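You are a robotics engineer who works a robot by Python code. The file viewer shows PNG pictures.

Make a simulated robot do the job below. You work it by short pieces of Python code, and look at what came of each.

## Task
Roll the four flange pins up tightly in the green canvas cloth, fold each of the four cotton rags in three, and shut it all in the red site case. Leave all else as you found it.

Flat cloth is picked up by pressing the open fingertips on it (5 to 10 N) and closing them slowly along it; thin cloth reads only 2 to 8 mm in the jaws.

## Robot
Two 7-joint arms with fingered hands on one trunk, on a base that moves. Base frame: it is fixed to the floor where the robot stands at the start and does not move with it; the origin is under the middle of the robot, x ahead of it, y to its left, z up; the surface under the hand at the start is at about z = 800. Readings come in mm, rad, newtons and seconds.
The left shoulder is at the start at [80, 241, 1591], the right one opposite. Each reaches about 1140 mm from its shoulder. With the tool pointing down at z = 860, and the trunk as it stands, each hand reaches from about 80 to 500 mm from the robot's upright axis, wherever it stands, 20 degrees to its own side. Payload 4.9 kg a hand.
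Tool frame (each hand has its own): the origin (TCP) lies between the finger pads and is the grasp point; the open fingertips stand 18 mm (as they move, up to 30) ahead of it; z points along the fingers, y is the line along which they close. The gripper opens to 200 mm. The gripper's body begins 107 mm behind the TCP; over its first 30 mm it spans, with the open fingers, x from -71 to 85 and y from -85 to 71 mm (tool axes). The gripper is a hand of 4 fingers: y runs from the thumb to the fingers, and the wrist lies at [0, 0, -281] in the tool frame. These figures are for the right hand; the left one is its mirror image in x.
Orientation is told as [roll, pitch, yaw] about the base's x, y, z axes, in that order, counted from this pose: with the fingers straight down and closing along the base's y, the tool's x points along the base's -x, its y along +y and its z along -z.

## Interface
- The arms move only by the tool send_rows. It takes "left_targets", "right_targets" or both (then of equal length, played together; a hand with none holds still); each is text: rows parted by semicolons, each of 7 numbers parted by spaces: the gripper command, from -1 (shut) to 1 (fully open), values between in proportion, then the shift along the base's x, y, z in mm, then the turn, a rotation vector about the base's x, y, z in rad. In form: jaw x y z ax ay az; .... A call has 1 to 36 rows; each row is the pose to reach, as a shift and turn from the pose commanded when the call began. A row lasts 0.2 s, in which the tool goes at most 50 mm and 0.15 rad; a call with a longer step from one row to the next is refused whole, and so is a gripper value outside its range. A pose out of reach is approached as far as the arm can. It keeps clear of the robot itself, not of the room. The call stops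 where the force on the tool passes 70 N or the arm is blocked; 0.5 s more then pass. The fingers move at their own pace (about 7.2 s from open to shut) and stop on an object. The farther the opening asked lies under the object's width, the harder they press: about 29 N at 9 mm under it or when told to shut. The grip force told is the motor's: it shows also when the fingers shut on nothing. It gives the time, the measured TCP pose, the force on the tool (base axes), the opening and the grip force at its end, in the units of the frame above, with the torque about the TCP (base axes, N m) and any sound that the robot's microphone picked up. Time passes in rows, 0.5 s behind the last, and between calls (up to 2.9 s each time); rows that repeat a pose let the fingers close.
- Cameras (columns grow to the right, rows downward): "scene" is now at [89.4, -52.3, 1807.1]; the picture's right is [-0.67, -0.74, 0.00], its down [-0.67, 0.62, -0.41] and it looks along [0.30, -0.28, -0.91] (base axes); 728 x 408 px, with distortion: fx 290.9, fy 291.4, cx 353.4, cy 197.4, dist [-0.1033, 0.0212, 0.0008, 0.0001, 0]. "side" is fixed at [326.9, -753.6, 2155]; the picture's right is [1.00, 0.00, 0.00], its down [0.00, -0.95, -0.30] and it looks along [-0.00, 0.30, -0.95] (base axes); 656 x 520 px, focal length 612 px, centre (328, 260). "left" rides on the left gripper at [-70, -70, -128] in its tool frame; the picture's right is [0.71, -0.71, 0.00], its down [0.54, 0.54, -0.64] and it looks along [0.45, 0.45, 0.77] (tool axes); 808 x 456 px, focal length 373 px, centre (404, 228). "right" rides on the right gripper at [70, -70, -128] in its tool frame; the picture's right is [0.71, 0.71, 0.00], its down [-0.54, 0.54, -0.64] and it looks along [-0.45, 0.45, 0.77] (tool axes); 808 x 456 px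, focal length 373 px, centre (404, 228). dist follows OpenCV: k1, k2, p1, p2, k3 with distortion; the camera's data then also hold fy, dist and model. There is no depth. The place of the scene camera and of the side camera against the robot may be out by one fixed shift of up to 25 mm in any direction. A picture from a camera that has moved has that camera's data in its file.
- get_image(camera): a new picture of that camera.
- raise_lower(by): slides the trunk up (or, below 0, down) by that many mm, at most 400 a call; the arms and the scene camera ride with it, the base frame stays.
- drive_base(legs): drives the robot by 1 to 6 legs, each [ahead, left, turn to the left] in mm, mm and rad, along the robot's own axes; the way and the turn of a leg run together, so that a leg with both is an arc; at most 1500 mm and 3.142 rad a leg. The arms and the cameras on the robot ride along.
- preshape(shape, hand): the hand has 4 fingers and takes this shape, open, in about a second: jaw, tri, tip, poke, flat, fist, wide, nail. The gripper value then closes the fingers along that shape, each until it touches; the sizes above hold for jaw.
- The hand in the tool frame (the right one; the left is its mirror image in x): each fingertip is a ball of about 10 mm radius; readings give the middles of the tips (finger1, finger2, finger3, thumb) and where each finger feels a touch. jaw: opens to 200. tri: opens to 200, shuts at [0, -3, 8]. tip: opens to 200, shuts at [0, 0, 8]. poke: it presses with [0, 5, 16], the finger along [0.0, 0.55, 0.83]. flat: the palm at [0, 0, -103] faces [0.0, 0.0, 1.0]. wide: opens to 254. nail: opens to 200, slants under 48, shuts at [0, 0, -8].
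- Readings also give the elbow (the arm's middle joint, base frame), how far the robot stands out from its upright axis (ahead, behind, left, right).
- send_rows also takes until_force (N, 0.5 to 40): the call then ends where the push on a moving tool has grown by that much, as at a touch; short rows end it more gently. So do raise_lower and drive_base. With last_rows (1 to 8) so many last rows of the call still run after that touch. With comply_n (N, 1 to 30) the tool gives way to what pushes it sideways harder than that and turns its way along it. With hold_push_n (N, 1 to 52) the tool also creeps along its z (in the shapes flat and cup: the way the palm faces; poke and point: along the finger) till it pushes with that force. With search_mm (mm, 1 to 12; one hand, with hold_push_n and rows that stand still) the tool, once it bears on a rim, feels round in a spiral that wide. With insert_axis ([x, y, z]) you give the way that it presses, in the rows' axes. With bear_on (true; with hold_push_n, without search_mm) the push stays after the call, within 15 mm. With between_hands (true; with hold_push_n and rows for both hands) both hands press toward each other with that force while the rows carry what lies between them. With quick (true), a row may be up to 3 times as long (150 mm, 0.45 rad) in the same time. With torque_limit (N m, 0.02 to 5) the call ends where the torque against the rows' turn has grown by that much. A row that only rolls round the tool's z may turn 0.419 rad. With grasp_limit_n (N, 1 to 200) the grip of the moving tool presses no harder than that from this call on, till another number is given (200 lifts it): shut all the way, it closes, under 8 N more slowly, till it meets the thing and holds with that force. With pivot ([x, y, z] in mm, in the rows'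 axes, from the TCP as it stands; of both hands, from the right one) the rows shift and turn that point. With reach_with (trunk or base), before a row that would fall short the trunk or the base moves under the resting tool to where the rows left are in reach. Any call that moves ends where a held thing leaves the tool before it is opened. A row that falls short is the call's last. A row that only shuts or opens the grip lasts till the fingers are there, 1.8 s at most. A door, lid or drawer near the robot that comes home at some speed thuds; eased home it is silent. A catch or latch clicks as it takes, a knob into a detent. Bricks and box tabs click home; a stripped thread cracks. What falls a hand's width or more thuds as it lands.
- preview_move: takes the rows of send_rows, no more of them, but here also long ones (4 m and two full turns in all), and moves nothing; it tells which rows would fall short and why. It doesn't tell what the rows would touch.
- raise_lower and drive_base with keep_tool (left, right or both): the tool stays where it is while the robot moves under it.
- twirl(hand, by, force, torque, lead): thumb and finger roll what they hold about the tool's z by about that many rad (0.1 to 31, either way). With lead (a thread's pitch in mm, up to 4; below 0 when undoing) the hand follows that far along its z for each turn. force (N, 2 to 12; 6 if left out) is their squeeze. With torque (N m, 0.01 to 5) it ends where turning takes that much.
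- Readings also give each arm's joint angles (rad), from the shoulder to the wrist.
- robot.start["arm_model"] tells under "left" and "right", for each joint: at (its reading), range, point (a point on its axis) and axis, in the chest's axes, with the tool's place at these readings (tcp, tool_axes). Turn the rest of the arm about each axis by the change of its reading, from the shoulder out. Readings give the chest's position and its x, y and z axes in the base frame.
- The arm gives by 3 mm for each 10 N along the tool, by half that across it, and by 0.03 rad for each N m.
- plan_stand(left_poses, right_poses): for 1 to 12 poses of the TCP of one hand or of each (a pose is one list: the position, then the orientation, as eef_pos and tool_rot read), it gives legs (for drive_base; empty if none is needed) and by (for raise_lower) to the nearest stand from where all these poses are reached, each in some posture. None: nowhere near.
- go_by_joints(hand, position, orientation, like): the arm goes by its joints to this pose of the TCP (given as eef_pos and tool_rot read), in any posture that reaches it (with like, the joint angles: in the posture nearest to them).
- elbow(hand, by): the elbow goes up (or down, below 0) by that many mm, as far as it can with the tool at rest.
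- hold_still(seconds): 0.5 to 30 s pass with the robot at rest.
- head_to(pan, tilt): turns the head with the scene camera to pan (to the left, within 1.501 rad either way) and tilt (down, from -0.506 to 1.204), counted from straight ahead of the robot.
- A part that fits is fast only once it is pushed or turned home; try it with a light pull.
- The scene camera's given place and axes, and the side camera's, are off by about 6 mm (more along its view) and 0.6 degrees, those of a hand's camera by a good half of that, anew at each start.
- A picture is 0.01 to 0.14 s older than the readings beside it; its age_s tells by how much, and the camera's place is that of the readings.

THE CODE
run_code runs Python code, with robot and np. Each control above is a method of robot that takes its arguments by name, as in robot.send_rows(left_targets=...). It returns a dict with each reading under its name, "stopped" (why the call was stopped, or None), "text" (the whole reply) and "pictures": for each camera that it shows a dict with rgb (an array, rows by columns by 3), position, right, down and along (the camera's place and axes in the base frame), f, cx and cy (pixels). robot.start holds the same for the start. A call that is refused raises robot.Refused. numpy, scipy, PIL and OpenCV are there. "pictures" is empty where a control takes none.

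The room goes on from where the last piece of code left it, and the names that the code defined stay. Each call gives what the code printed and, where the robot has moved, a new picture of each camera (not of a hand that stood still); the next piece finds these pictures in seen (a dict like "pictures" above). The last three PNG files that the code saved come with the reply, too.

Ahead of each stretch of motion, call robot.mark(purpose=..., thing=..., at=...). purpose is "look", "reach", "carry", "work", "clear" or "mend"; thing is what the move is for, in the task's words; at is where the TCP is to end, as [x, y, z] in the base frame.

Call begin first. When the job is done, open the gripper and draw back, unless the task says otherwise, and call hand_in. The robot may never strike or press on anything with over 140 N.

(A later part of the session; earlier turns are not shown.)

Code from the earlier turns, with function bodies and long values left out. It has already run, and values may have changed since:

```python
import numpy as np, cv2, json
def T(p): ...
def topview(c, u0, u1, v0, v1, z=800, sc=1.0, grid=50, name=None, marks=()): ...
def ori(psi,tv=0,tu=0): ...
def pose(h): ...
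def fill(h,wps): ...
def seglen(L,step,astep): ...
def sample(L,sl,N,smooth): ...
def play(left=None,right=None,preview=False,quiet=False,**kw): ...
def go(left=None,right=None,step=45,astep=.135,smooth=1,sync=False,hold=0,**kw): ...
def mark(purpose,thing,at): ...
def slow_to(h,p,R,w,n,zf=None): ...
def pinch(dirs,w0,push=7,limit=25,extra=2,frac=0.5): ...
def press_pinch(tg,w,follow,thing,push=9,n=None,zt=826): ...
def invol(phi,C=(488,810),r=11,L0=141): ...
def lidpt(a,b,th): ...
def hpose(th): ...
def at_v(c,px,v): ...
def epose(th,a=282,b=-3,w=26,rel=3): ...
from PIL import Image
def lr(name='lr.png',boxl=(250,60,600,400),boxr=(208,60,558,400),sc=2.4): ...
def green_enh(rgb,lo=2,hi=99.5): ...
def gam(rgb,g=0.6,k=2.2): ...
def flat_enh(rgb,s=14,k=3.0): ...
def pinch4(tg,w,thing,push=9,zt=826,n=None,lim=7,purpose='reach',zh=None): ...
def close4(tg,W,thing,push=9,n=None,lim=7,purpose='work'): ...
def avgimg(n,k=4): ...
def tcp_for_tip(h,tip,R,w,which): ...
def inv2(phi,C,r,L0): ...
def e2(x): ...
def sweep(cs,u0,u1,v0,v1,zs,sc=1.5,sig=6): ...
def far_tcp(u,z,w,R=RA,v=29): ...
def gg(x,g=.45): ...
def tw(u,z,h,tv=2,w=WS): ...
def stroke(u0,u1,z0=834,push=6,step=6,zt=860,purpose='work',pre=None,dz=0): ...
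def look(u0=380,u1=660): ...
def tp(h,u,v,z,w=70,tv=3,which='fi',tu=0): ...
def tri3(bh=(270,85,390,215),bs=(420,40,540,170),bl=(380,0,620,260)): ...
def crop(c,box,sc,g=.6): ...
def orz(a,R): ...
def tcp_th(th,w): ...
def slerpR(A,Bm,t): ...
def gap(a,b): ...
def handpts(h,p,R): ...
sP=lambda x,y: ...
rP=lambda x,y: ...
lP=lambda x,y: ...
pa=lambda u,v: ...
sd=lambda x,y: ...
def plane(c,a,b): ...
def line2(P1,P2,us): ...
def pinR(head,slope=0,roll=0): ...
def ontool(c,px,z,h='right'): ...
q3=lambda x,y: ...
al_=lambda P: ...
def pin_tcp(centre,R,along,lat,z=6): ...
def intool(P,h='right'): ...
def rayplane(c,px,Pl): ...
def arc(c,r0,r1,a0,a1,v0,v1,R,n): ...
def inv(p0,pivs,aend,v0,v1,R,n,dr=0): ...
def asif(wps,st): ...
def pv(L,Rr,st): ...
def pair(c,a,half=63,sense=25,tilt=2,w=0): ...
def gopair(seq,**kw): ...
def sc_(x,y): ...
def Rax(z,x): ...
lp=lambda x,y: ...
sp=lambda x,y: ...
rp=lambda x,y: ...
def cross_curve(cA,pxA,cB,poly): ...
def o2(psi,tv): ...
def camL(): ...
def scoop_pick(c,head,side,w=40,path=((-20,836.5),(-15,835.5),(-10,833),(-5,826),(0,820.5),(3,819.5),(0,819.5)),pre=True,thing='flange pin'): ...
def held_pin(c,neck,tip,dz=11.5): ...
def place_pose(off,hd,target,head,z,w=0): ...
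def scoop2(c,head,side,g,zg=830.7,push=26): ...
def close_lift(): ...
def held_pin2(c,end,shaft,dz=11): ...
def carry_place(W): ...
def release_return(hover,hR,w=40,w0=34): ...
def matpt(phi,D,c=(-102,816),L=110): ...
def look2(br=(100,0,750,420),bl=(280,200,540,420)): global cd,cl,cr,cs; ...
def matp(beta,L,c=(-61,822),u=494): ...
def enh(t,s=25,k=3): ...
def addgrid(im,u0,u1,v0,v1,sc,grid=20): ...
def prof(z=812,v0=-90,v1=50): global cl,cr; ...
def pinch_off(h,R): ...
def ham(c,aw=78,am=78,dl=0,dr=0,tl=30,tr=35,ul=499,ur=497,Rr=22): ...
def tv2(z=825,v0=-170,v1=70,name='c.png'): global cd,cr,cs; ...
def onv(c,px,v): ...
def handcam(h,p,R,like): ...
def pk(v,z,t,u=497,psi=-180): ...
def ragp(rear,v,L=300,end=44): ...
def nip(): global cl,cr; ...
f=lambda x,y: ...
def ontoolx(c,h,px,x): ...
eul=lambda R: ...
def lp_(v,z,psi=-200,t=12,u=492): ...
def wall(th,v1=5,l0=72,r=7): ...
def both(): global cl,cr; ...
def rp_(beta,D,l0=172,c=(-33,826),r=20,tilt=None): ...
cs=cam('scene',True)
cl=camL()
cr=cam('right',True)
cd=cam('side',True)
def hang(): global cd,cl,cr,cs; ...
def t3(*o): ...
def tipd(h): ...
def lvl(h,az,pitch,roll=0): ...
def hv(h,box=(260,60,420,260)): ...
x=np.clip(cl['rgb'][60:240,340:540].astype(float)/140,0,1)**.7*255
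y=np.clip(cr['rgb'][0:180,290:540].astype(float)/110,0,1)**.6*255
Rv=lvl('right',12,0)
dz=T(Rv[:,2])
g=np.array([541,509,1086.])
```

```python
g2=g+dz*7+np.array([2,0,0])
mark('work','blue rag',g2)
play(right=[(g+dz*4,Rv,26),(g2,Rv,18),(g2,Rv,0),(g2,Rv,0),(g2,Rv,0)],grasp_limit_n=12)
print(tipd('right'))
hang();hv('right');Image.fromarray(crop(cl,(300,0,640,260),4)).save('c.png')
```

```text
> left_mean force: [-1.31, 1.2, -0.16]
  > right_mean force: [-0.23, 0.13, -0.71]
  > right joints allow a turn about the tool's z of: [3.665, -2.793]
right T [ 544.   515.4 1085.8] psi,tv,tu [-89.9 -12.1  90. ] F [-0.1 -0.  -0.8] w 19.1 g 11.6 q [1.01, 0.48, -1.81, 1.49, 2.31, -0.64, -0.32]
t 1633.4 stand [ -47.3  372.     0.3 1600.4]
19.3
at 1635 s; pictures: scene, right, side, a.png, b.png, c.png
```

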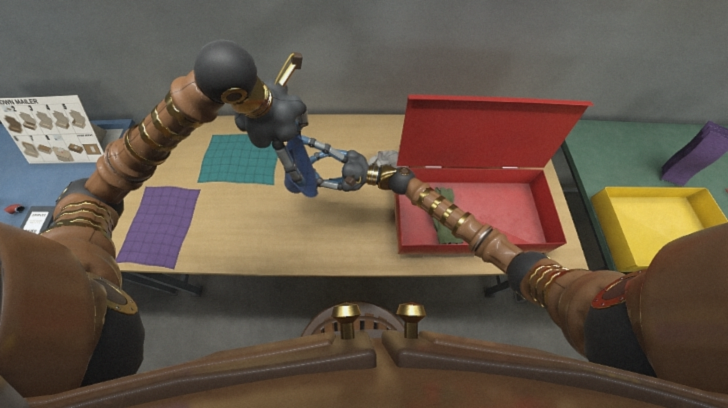

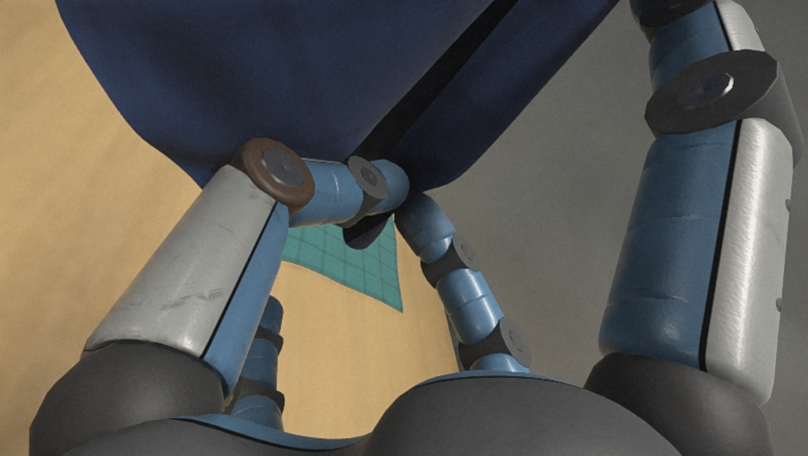

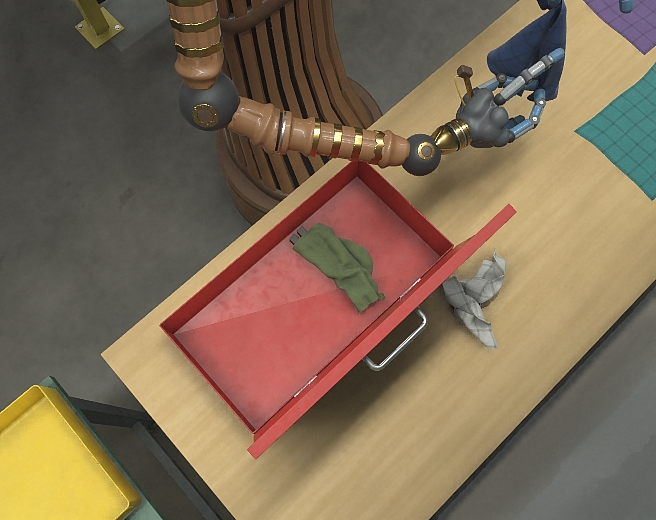

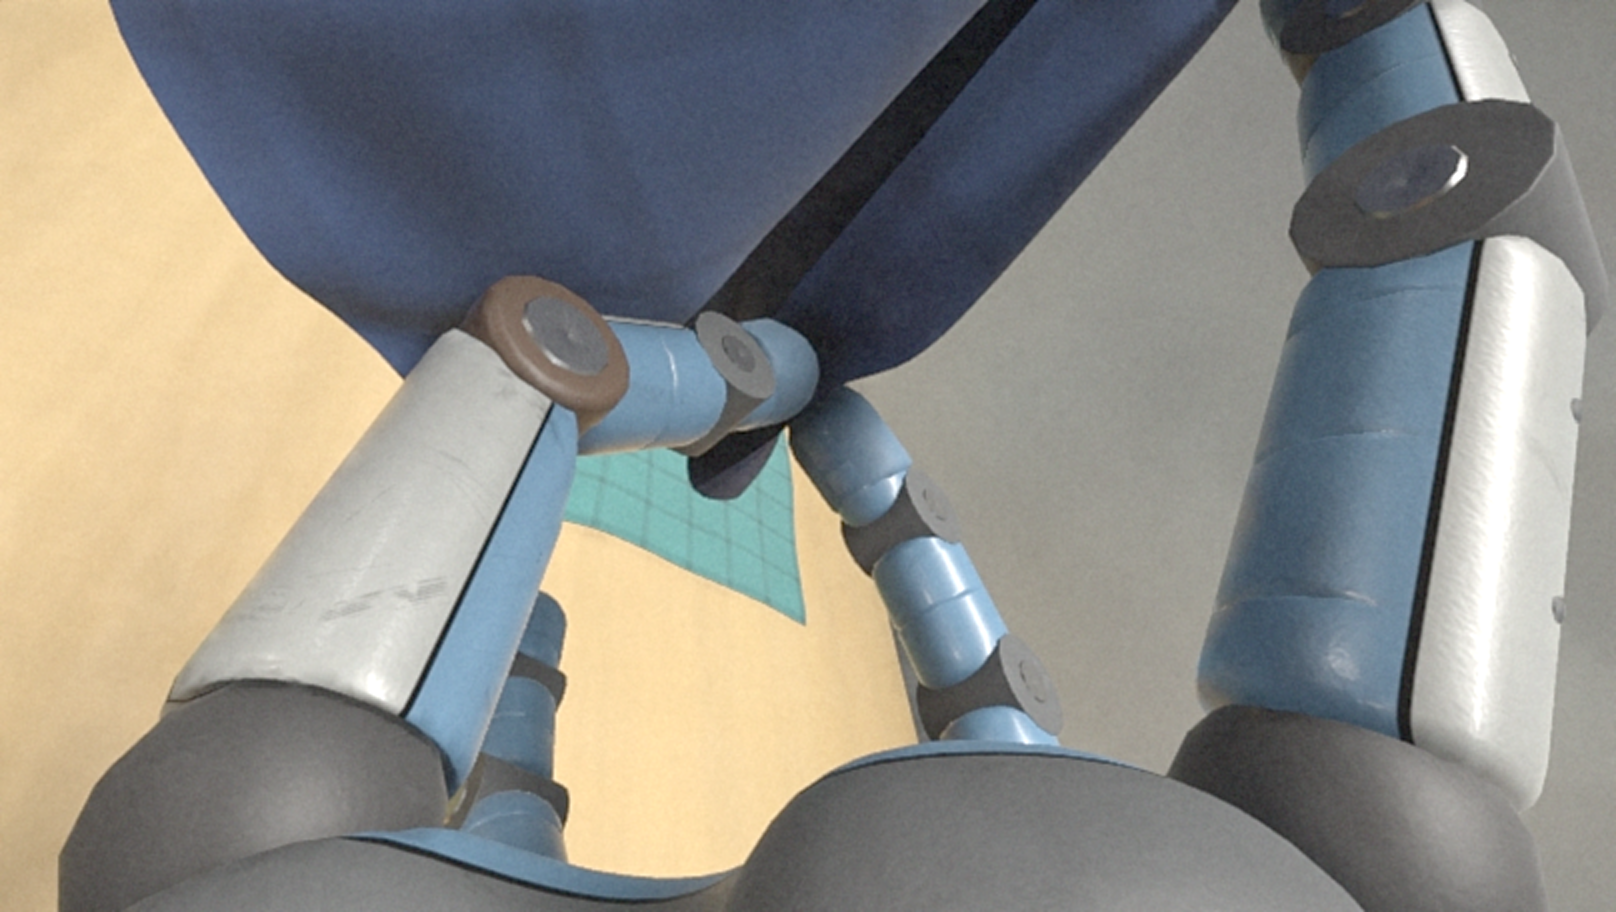

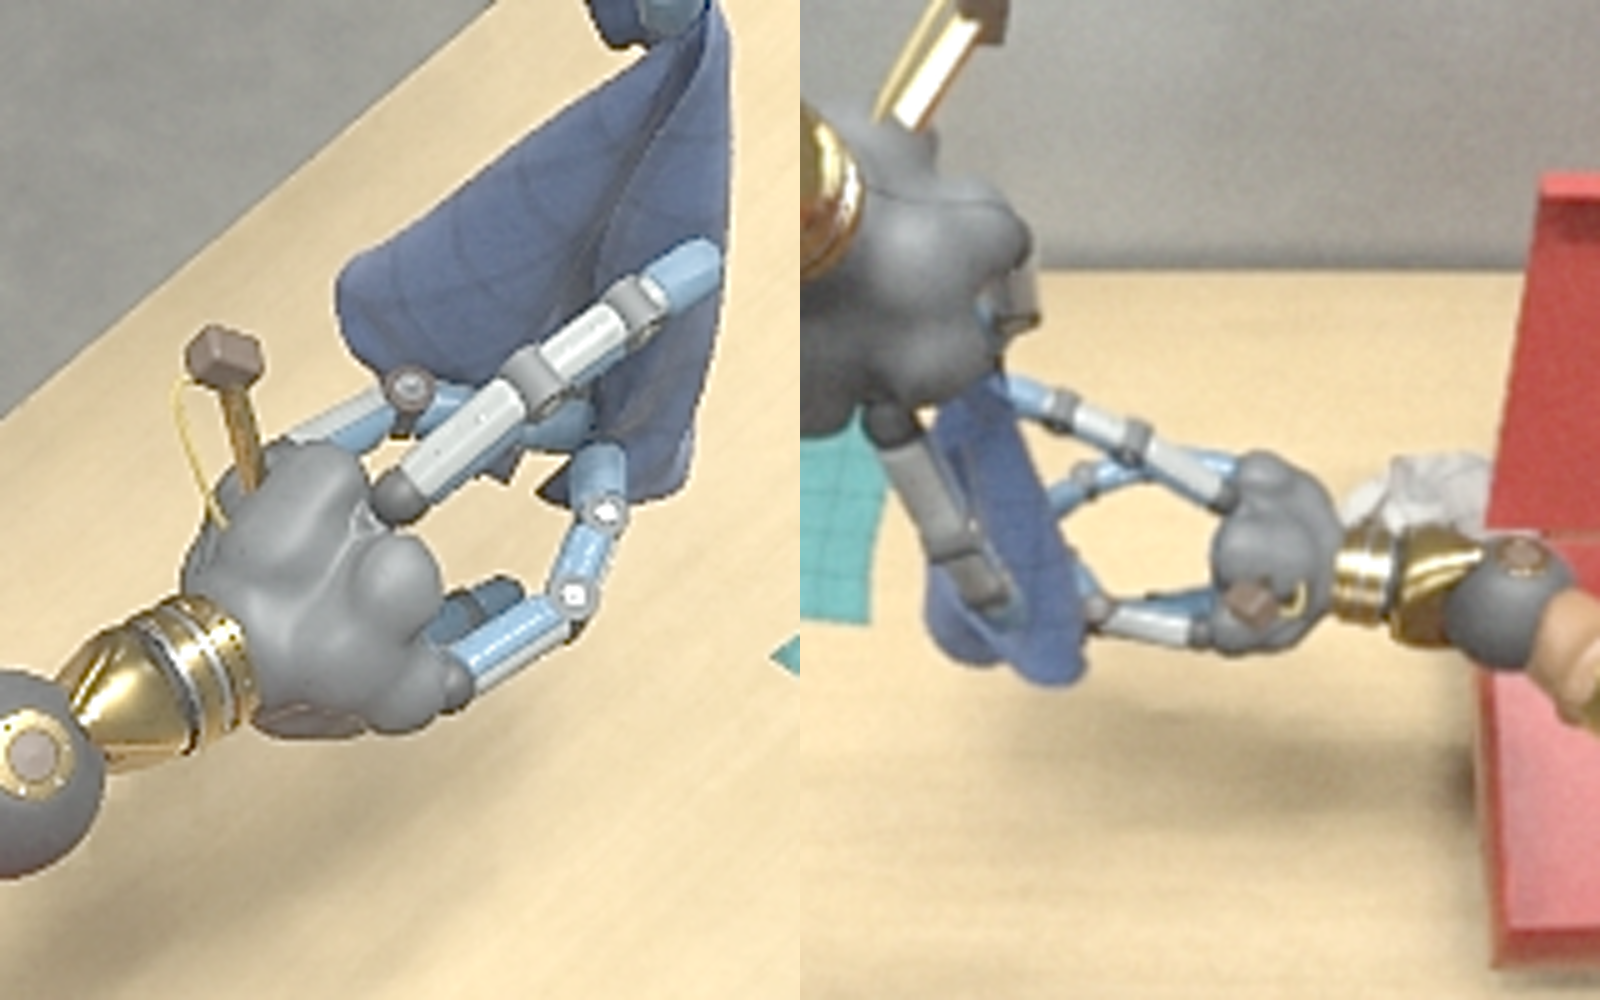

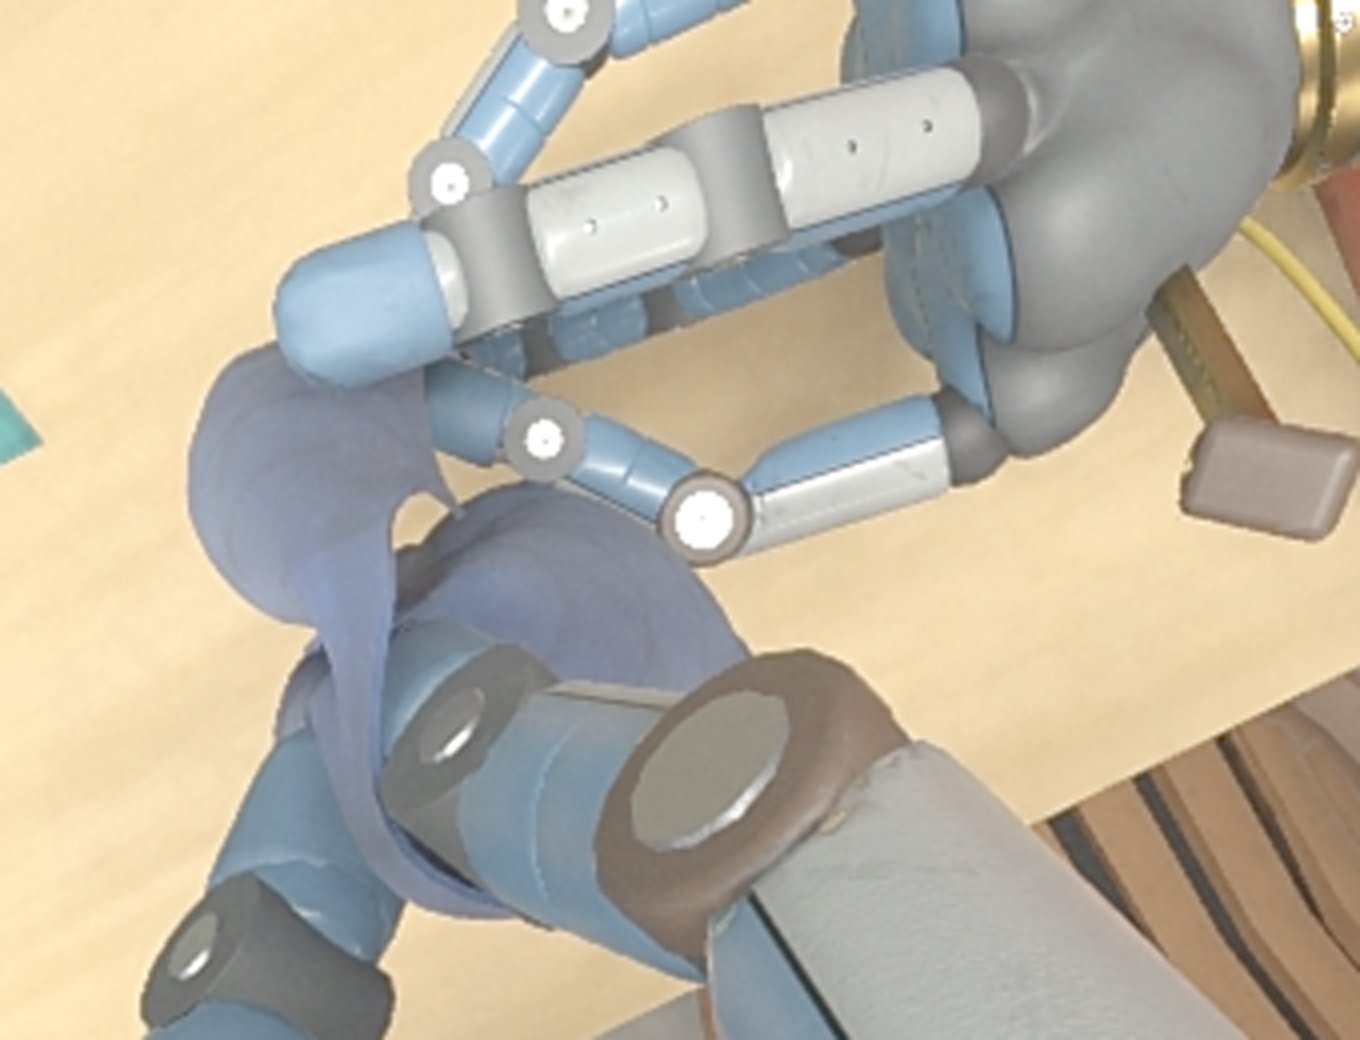

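```python
def mingap(Lw,Rw,n=30):
    Ls={'left':fill('left',Lw),'right':fill('right',Rw)};sl={h:seglen(L,30,.12) for h,L in Ls.items()};m=np.maximum(sl['left'],sl['right'])
    q={h:sample(Ls[h],m,n,1) for h in Ls}
    return [(int(gap(a,b)),int(np.linalg.norm(a[0]+pinch_off('left',a[1])-b[0]-pinch_off('right',b[1])))) for a,b in zip(q['left'],q['right'])]
Lw=[((492,560,1295),ori(-50,-10,-12),0),((505,590,1250),ori(-104,0,-12),0),((535,625,1130),ori(-112,0,-6),0)]
Rw=[((544,490,1090),lvl('right',10,15),0),((540,440,1095),lvl('right',5,40),0),((505,405,1130),ori(-112,0,8),0)]
print(mingap(Lw,Rw))
go(left=Lw,right=Rw,sync=True,preview=True)
```

```text
[(102, 215), (102, 214), (101, 213), (100, 212), (100, 212), (99, 211), (99, 211), (99, 210), (98, 210), (98, 210), (98, 210), (97, 209), (92, 207), (86, 206), (81, 205), (77, 204), (75, 204), (74, 204), (75, 205), (78, 206), (79, 206), (73, 202), (65, 197), (61, 194), (60, 194), (60, 197), (60, 202), (60, 210), (60, 217), (60, 220)]
every row is in reach
left fingertips at the last pose, as now bent (base frame): [[713.0, -5.0, 1136.0], [824.0, 30.0, 1118.0], [928.0, 78.0, 1112.0], [818.0, 44.0, 1120.0]]
right fingertips at the last pose, as now bent (base frame): [[749.0, -49.0, 1139.0], [644.0, -98.0, 1128.0], [535.0, -132.0, 1109.0], [638.0, -81.0, 1126.0]]
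at 1639 s; pictures: scene, side
```

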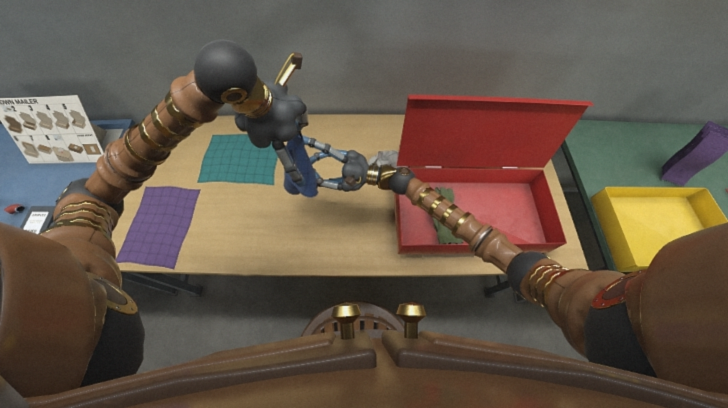

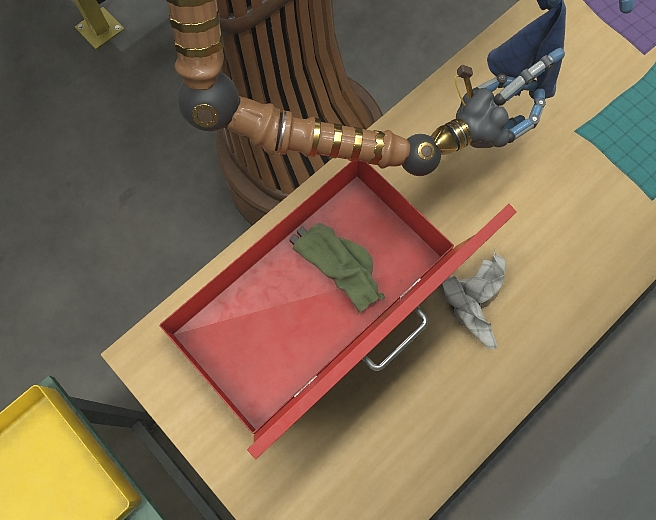

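```python
mark('carry','blue rag',Lw[-1][0])
go(left=Lw,right=Rw,sync=True,step=30,astep=.12,hold=4,grasp_limit_n=14)
print(tipd('left'),tipd('right'))
hang()
Image.fromarray(np.hstack([crop(cd,(420,0,620,200),4.5),crop(cs,(230,80,430,280),4.5)])).save('b.png')
```

```text
> left_mean force: [-1.19, 1.04, 0.53]
  > right_mean force: [0.32, -0.79, -1.36]
  > left joints allow a turn about the tool's z of: [3.665, -2.793]
  > right joints allow a turn about the tool's z of: [1.571, -4.887]
left T [ 535.2  624.1 1130.7] psi,tv,tu [-112.    -0.    -6.1] F [-1.7 -0.1 -0.4] w 0.0 g 13.6 q [1.1, 1.18, -1.74, 2.0, 1.2, -1.5, 0.55]
right T [ 505.5  406.  1130.1] psi,tv,tu [-111.7   -0.1    8.2] F [ 0.9 -0.5 -1.5] w 12.2 g 14.0 q [0.55, 1.11, -1.68, 1.94, 1.13, -1.5, 1.79]
t 1647.2 stand [ -47.3  372.     0.3 1600.3]
14.8 18.5
at 1649 s; pictures: scene, right, left, side, b.png
```

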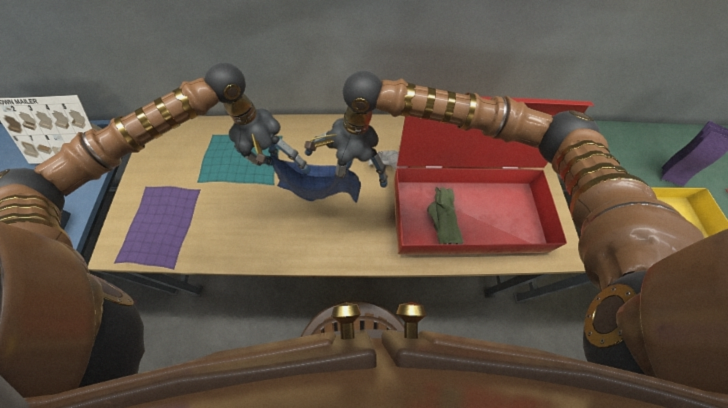

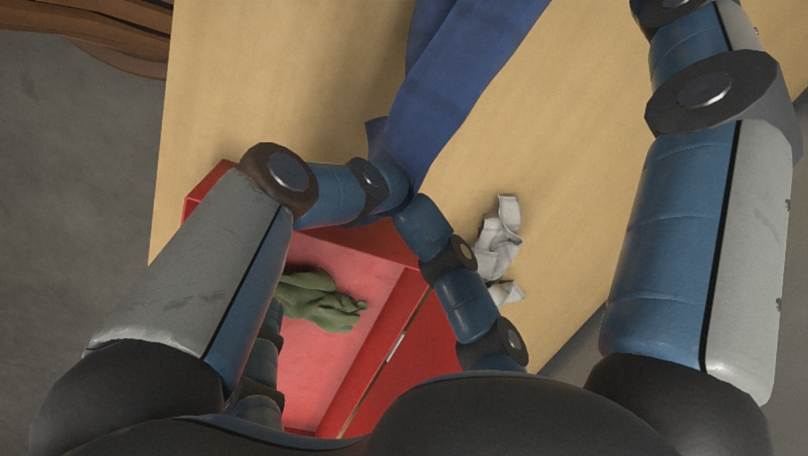

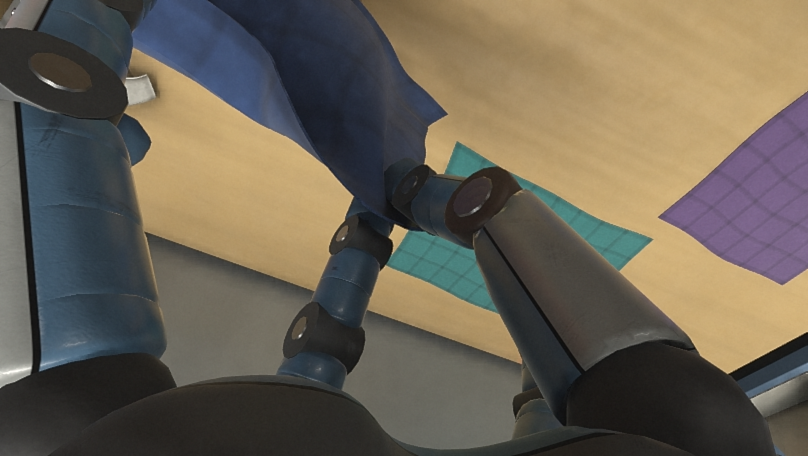

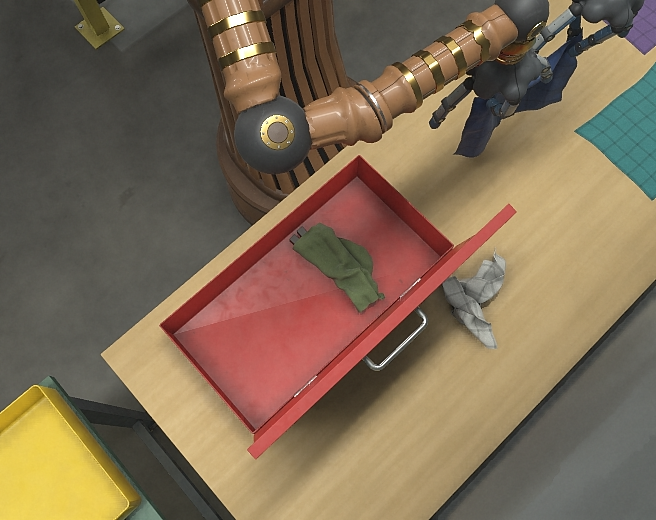

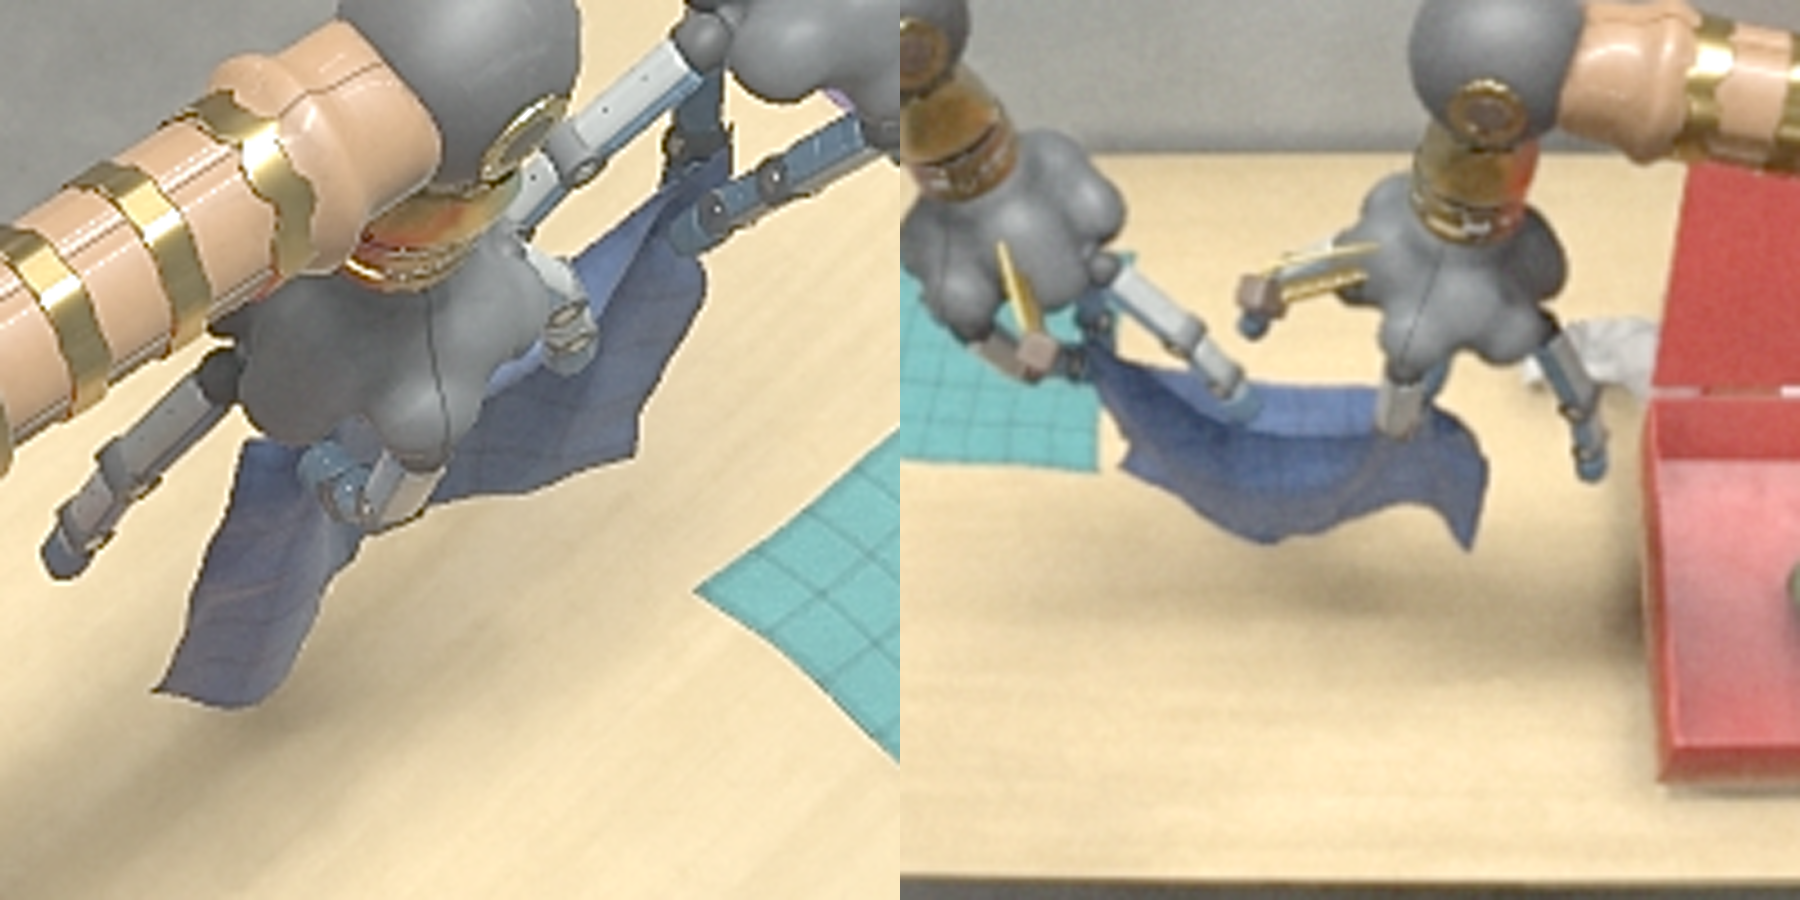

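```python
def edge_pair(c,a,half,lead=0,out=5,sense=-13,w=0):
    "hands along an edge through c, yawed by a; lead>0: wrists lean toward the robot's side of the edge"
    d=np.array([-np.sin(np.radians(a)),np.cos(np.radians(a)),0])*half;c=np.array(c,float)
    RL_=orz(a,ori(-90+sense,-lead,-out));RR_=orz(a,ori(-90+sense,-lead,out))
    return (c+d-pinch_off('left',RL_),RL_,w),(c-d-pinch_off('right',RR_),RR_,w)
n=np.array([-.777,.629,0]);c0=np.array([565,521,0.])
seq=[edge_pair((545,520,1085),-25,114),edge_pair(c0+[0,0,1025],-39,118)]
seq+=[edge_pair(c0+n*s+[0,0,z],-39,118,l) for s,z,l in [(25,990,5),(70,950,12),(120,905,20),(175,860,25),(215,832,25),(228,826,25)]]
mark('carry','blue rag',seq[-1][0][0])
print(mingap([s[0] for s in seq],[s[1] for s in seq],12))
gopair(seq,step=26,astep=.1,hold=2)
hang()
Image.fromarray(gg(topview(cs,250,760,300,900,z=802,sc=2.2,grid=50),.7)).save('c.png')
```

```text
[(56, 217), (54, 220), (54, 226), (55, 232), (55, 235), (56, 235), (56, 235), (56, 235), (56, 235), (56, 235), (56, 236), (56, 235)]
  > left_mean force: [-1.26, 0.7, 0.06]
  > right_mean force: [0.66, -0.57, -0.37]
  > left joints allow a turn about the tool's z of: [2.793, -3.84]
  > right joints allow a turn about the tool's z of: [0.524, -6.283]
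left T [458.9 761.  834.6] psi,tv,tu [-143.7  -15.9  -19.8] F [-1.3 -0.5  0. ] w 0.0 g 13.8 q [1.58, 0.96, -2.25, 1.59, 1.12, -0.66, -0.66]
right T [312.6 571.8 830.3] psi,tv,tu [-145.5  -22.   -12.9] F [ 0.8  0.1 -0.5] w 12.4 g 14.0 q [-0.28, 0.6, -1.66, 1.3, 0.28, -1.59, 2.74]
t 1654.1 stand [ -47.3  372.     0.3 1601. ]
at 1656 s; pictures: scene, right, left, side, c.png
```

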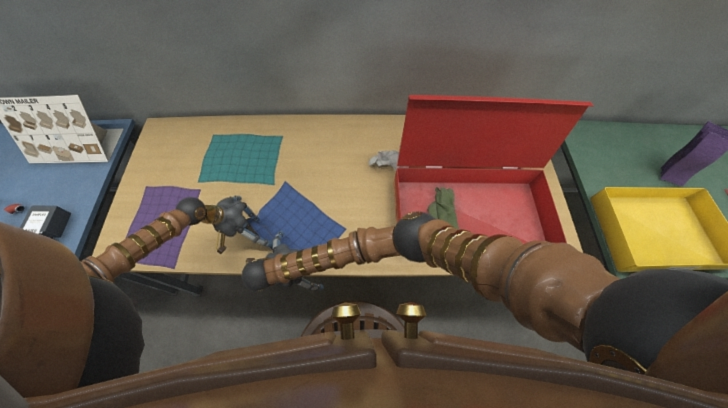

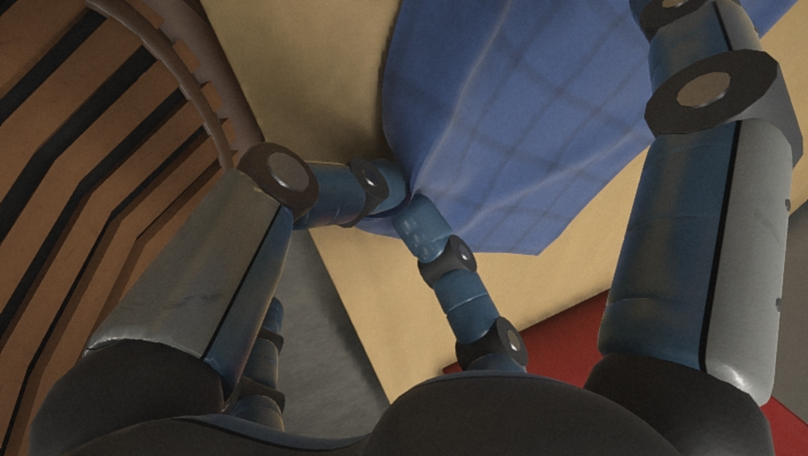

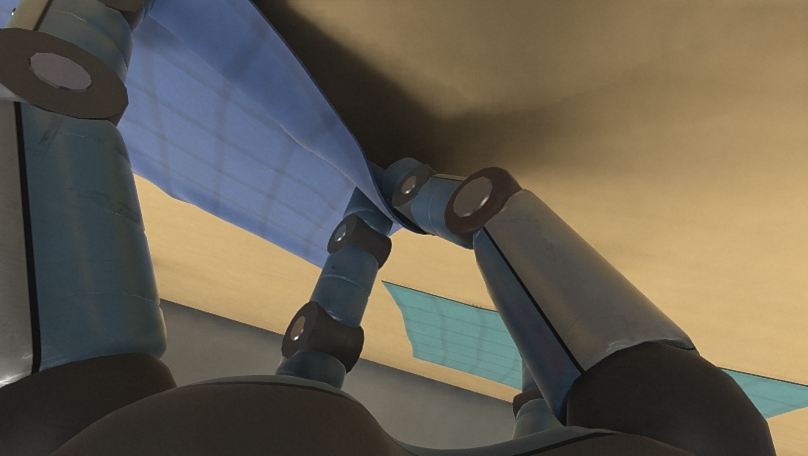

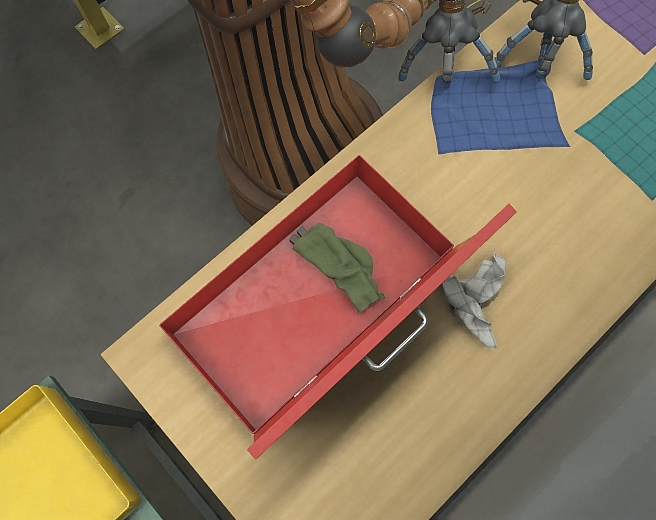

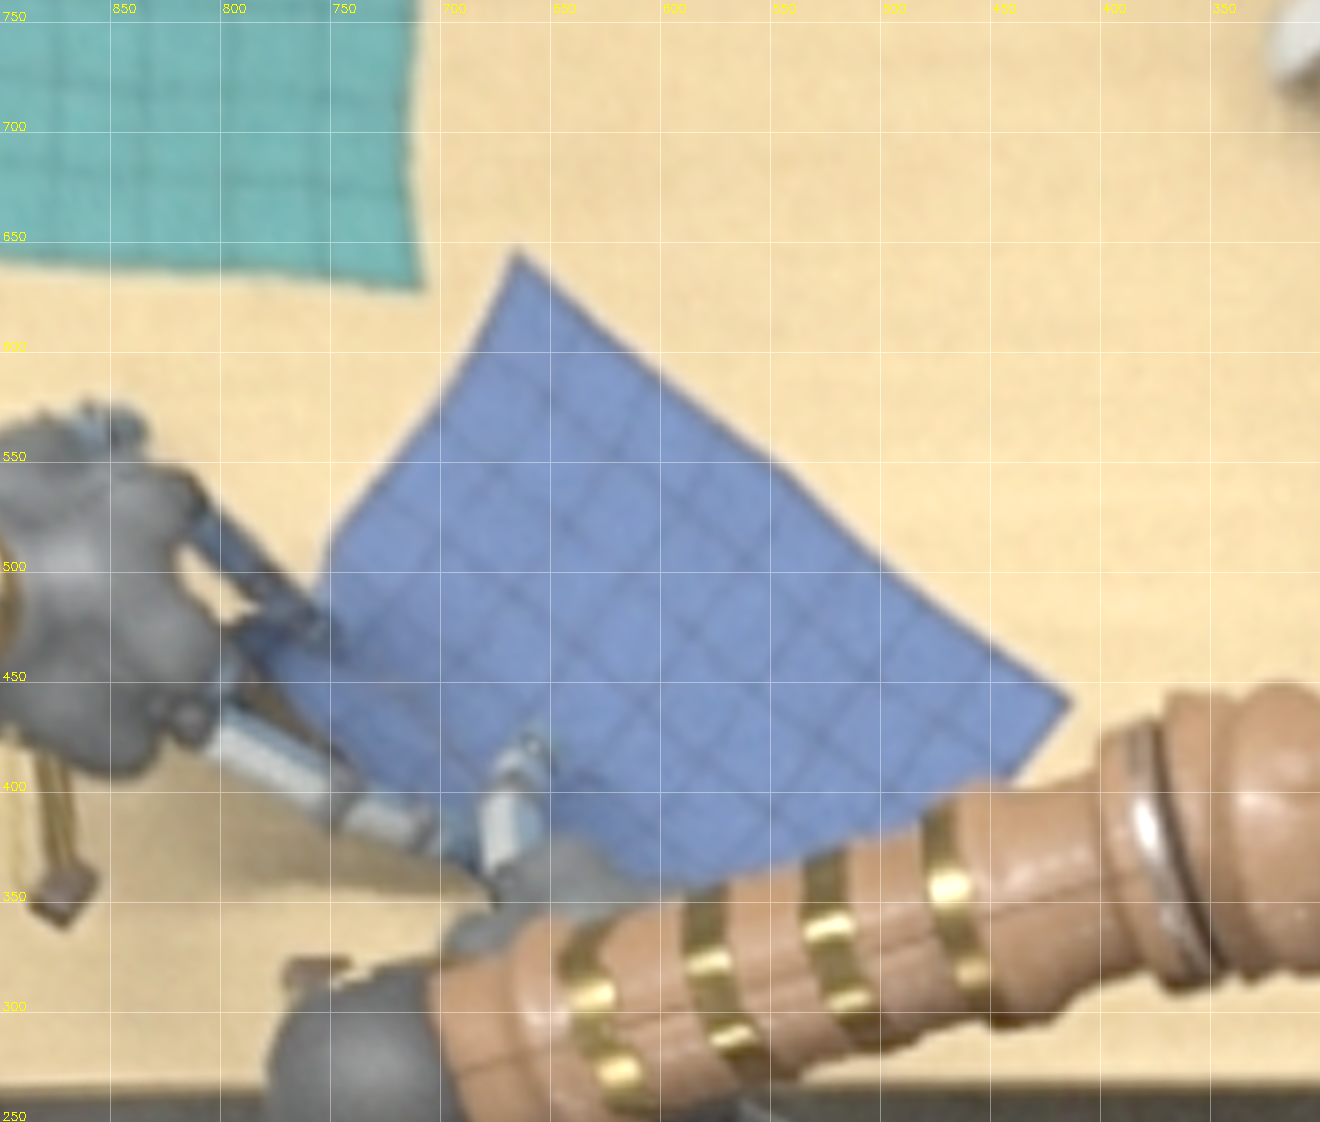

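```python
pl,Rl=pose('left');pr,Rr=pose('right');pl=T(pl);pr=T(pr)
mark('clear','blue rag',pl+[0,60,180])
play(left=[(pl,Rl,30)]*4,right=[(pr,Rr,30)]*4,quiet=True)
Rpk=ori(-142,0,0)
go(left=[(pl+[-14,32,4],Rl,34),(pl+[-25,55,40],Rl,36),((430,800,1030),ori(-130,0,-10),42)],right=[(pr+[-26,4,6],Rr,34),(pr+[-36,0,50],Rr,36),((400,330,1020),ori(-140,0,10),42)],step=30,sync=True)
hang()
Image.fromarray(gg(topview(cs,250,760,300,900,z=802,sc=2.2,grid=50),.7)).save('c.png')
Image.fromarray(gg(topview(cd,250,760,300,900,z=802,sc=2.2,grid=50),.7)).save('b.png')
```

```text
> left joints allow a turn about the tool's z of: [2.967, -3.84]
  > right joints allow a turn about the tool's z of: [1.396, -5.934]
left T [ 430.5  799.9 1030. ] psi,tv,tu [-130.1   -0.   -10.1] F [-0.3  0.1  0.1] w 42.4 g 0.1 q [1.52, 1.28, -2.07, 1.97, 1.25, -1.16, -0.16]
right T [ 400.6  330.4 1020. ] psi,tv,tu [-140.5    0.1   10.1] F [-0.4  0.9 -0.1] w 40.1 g 0.0 q [0.89, 0.95, -2.02, 2.12, 0.86, -1.4, 2.25]
t 1661.1 stand [ -47.3  372.     0.3 1600. ]
at 1661 s; pictures: scene, right, left, side, c.png, b.png
```

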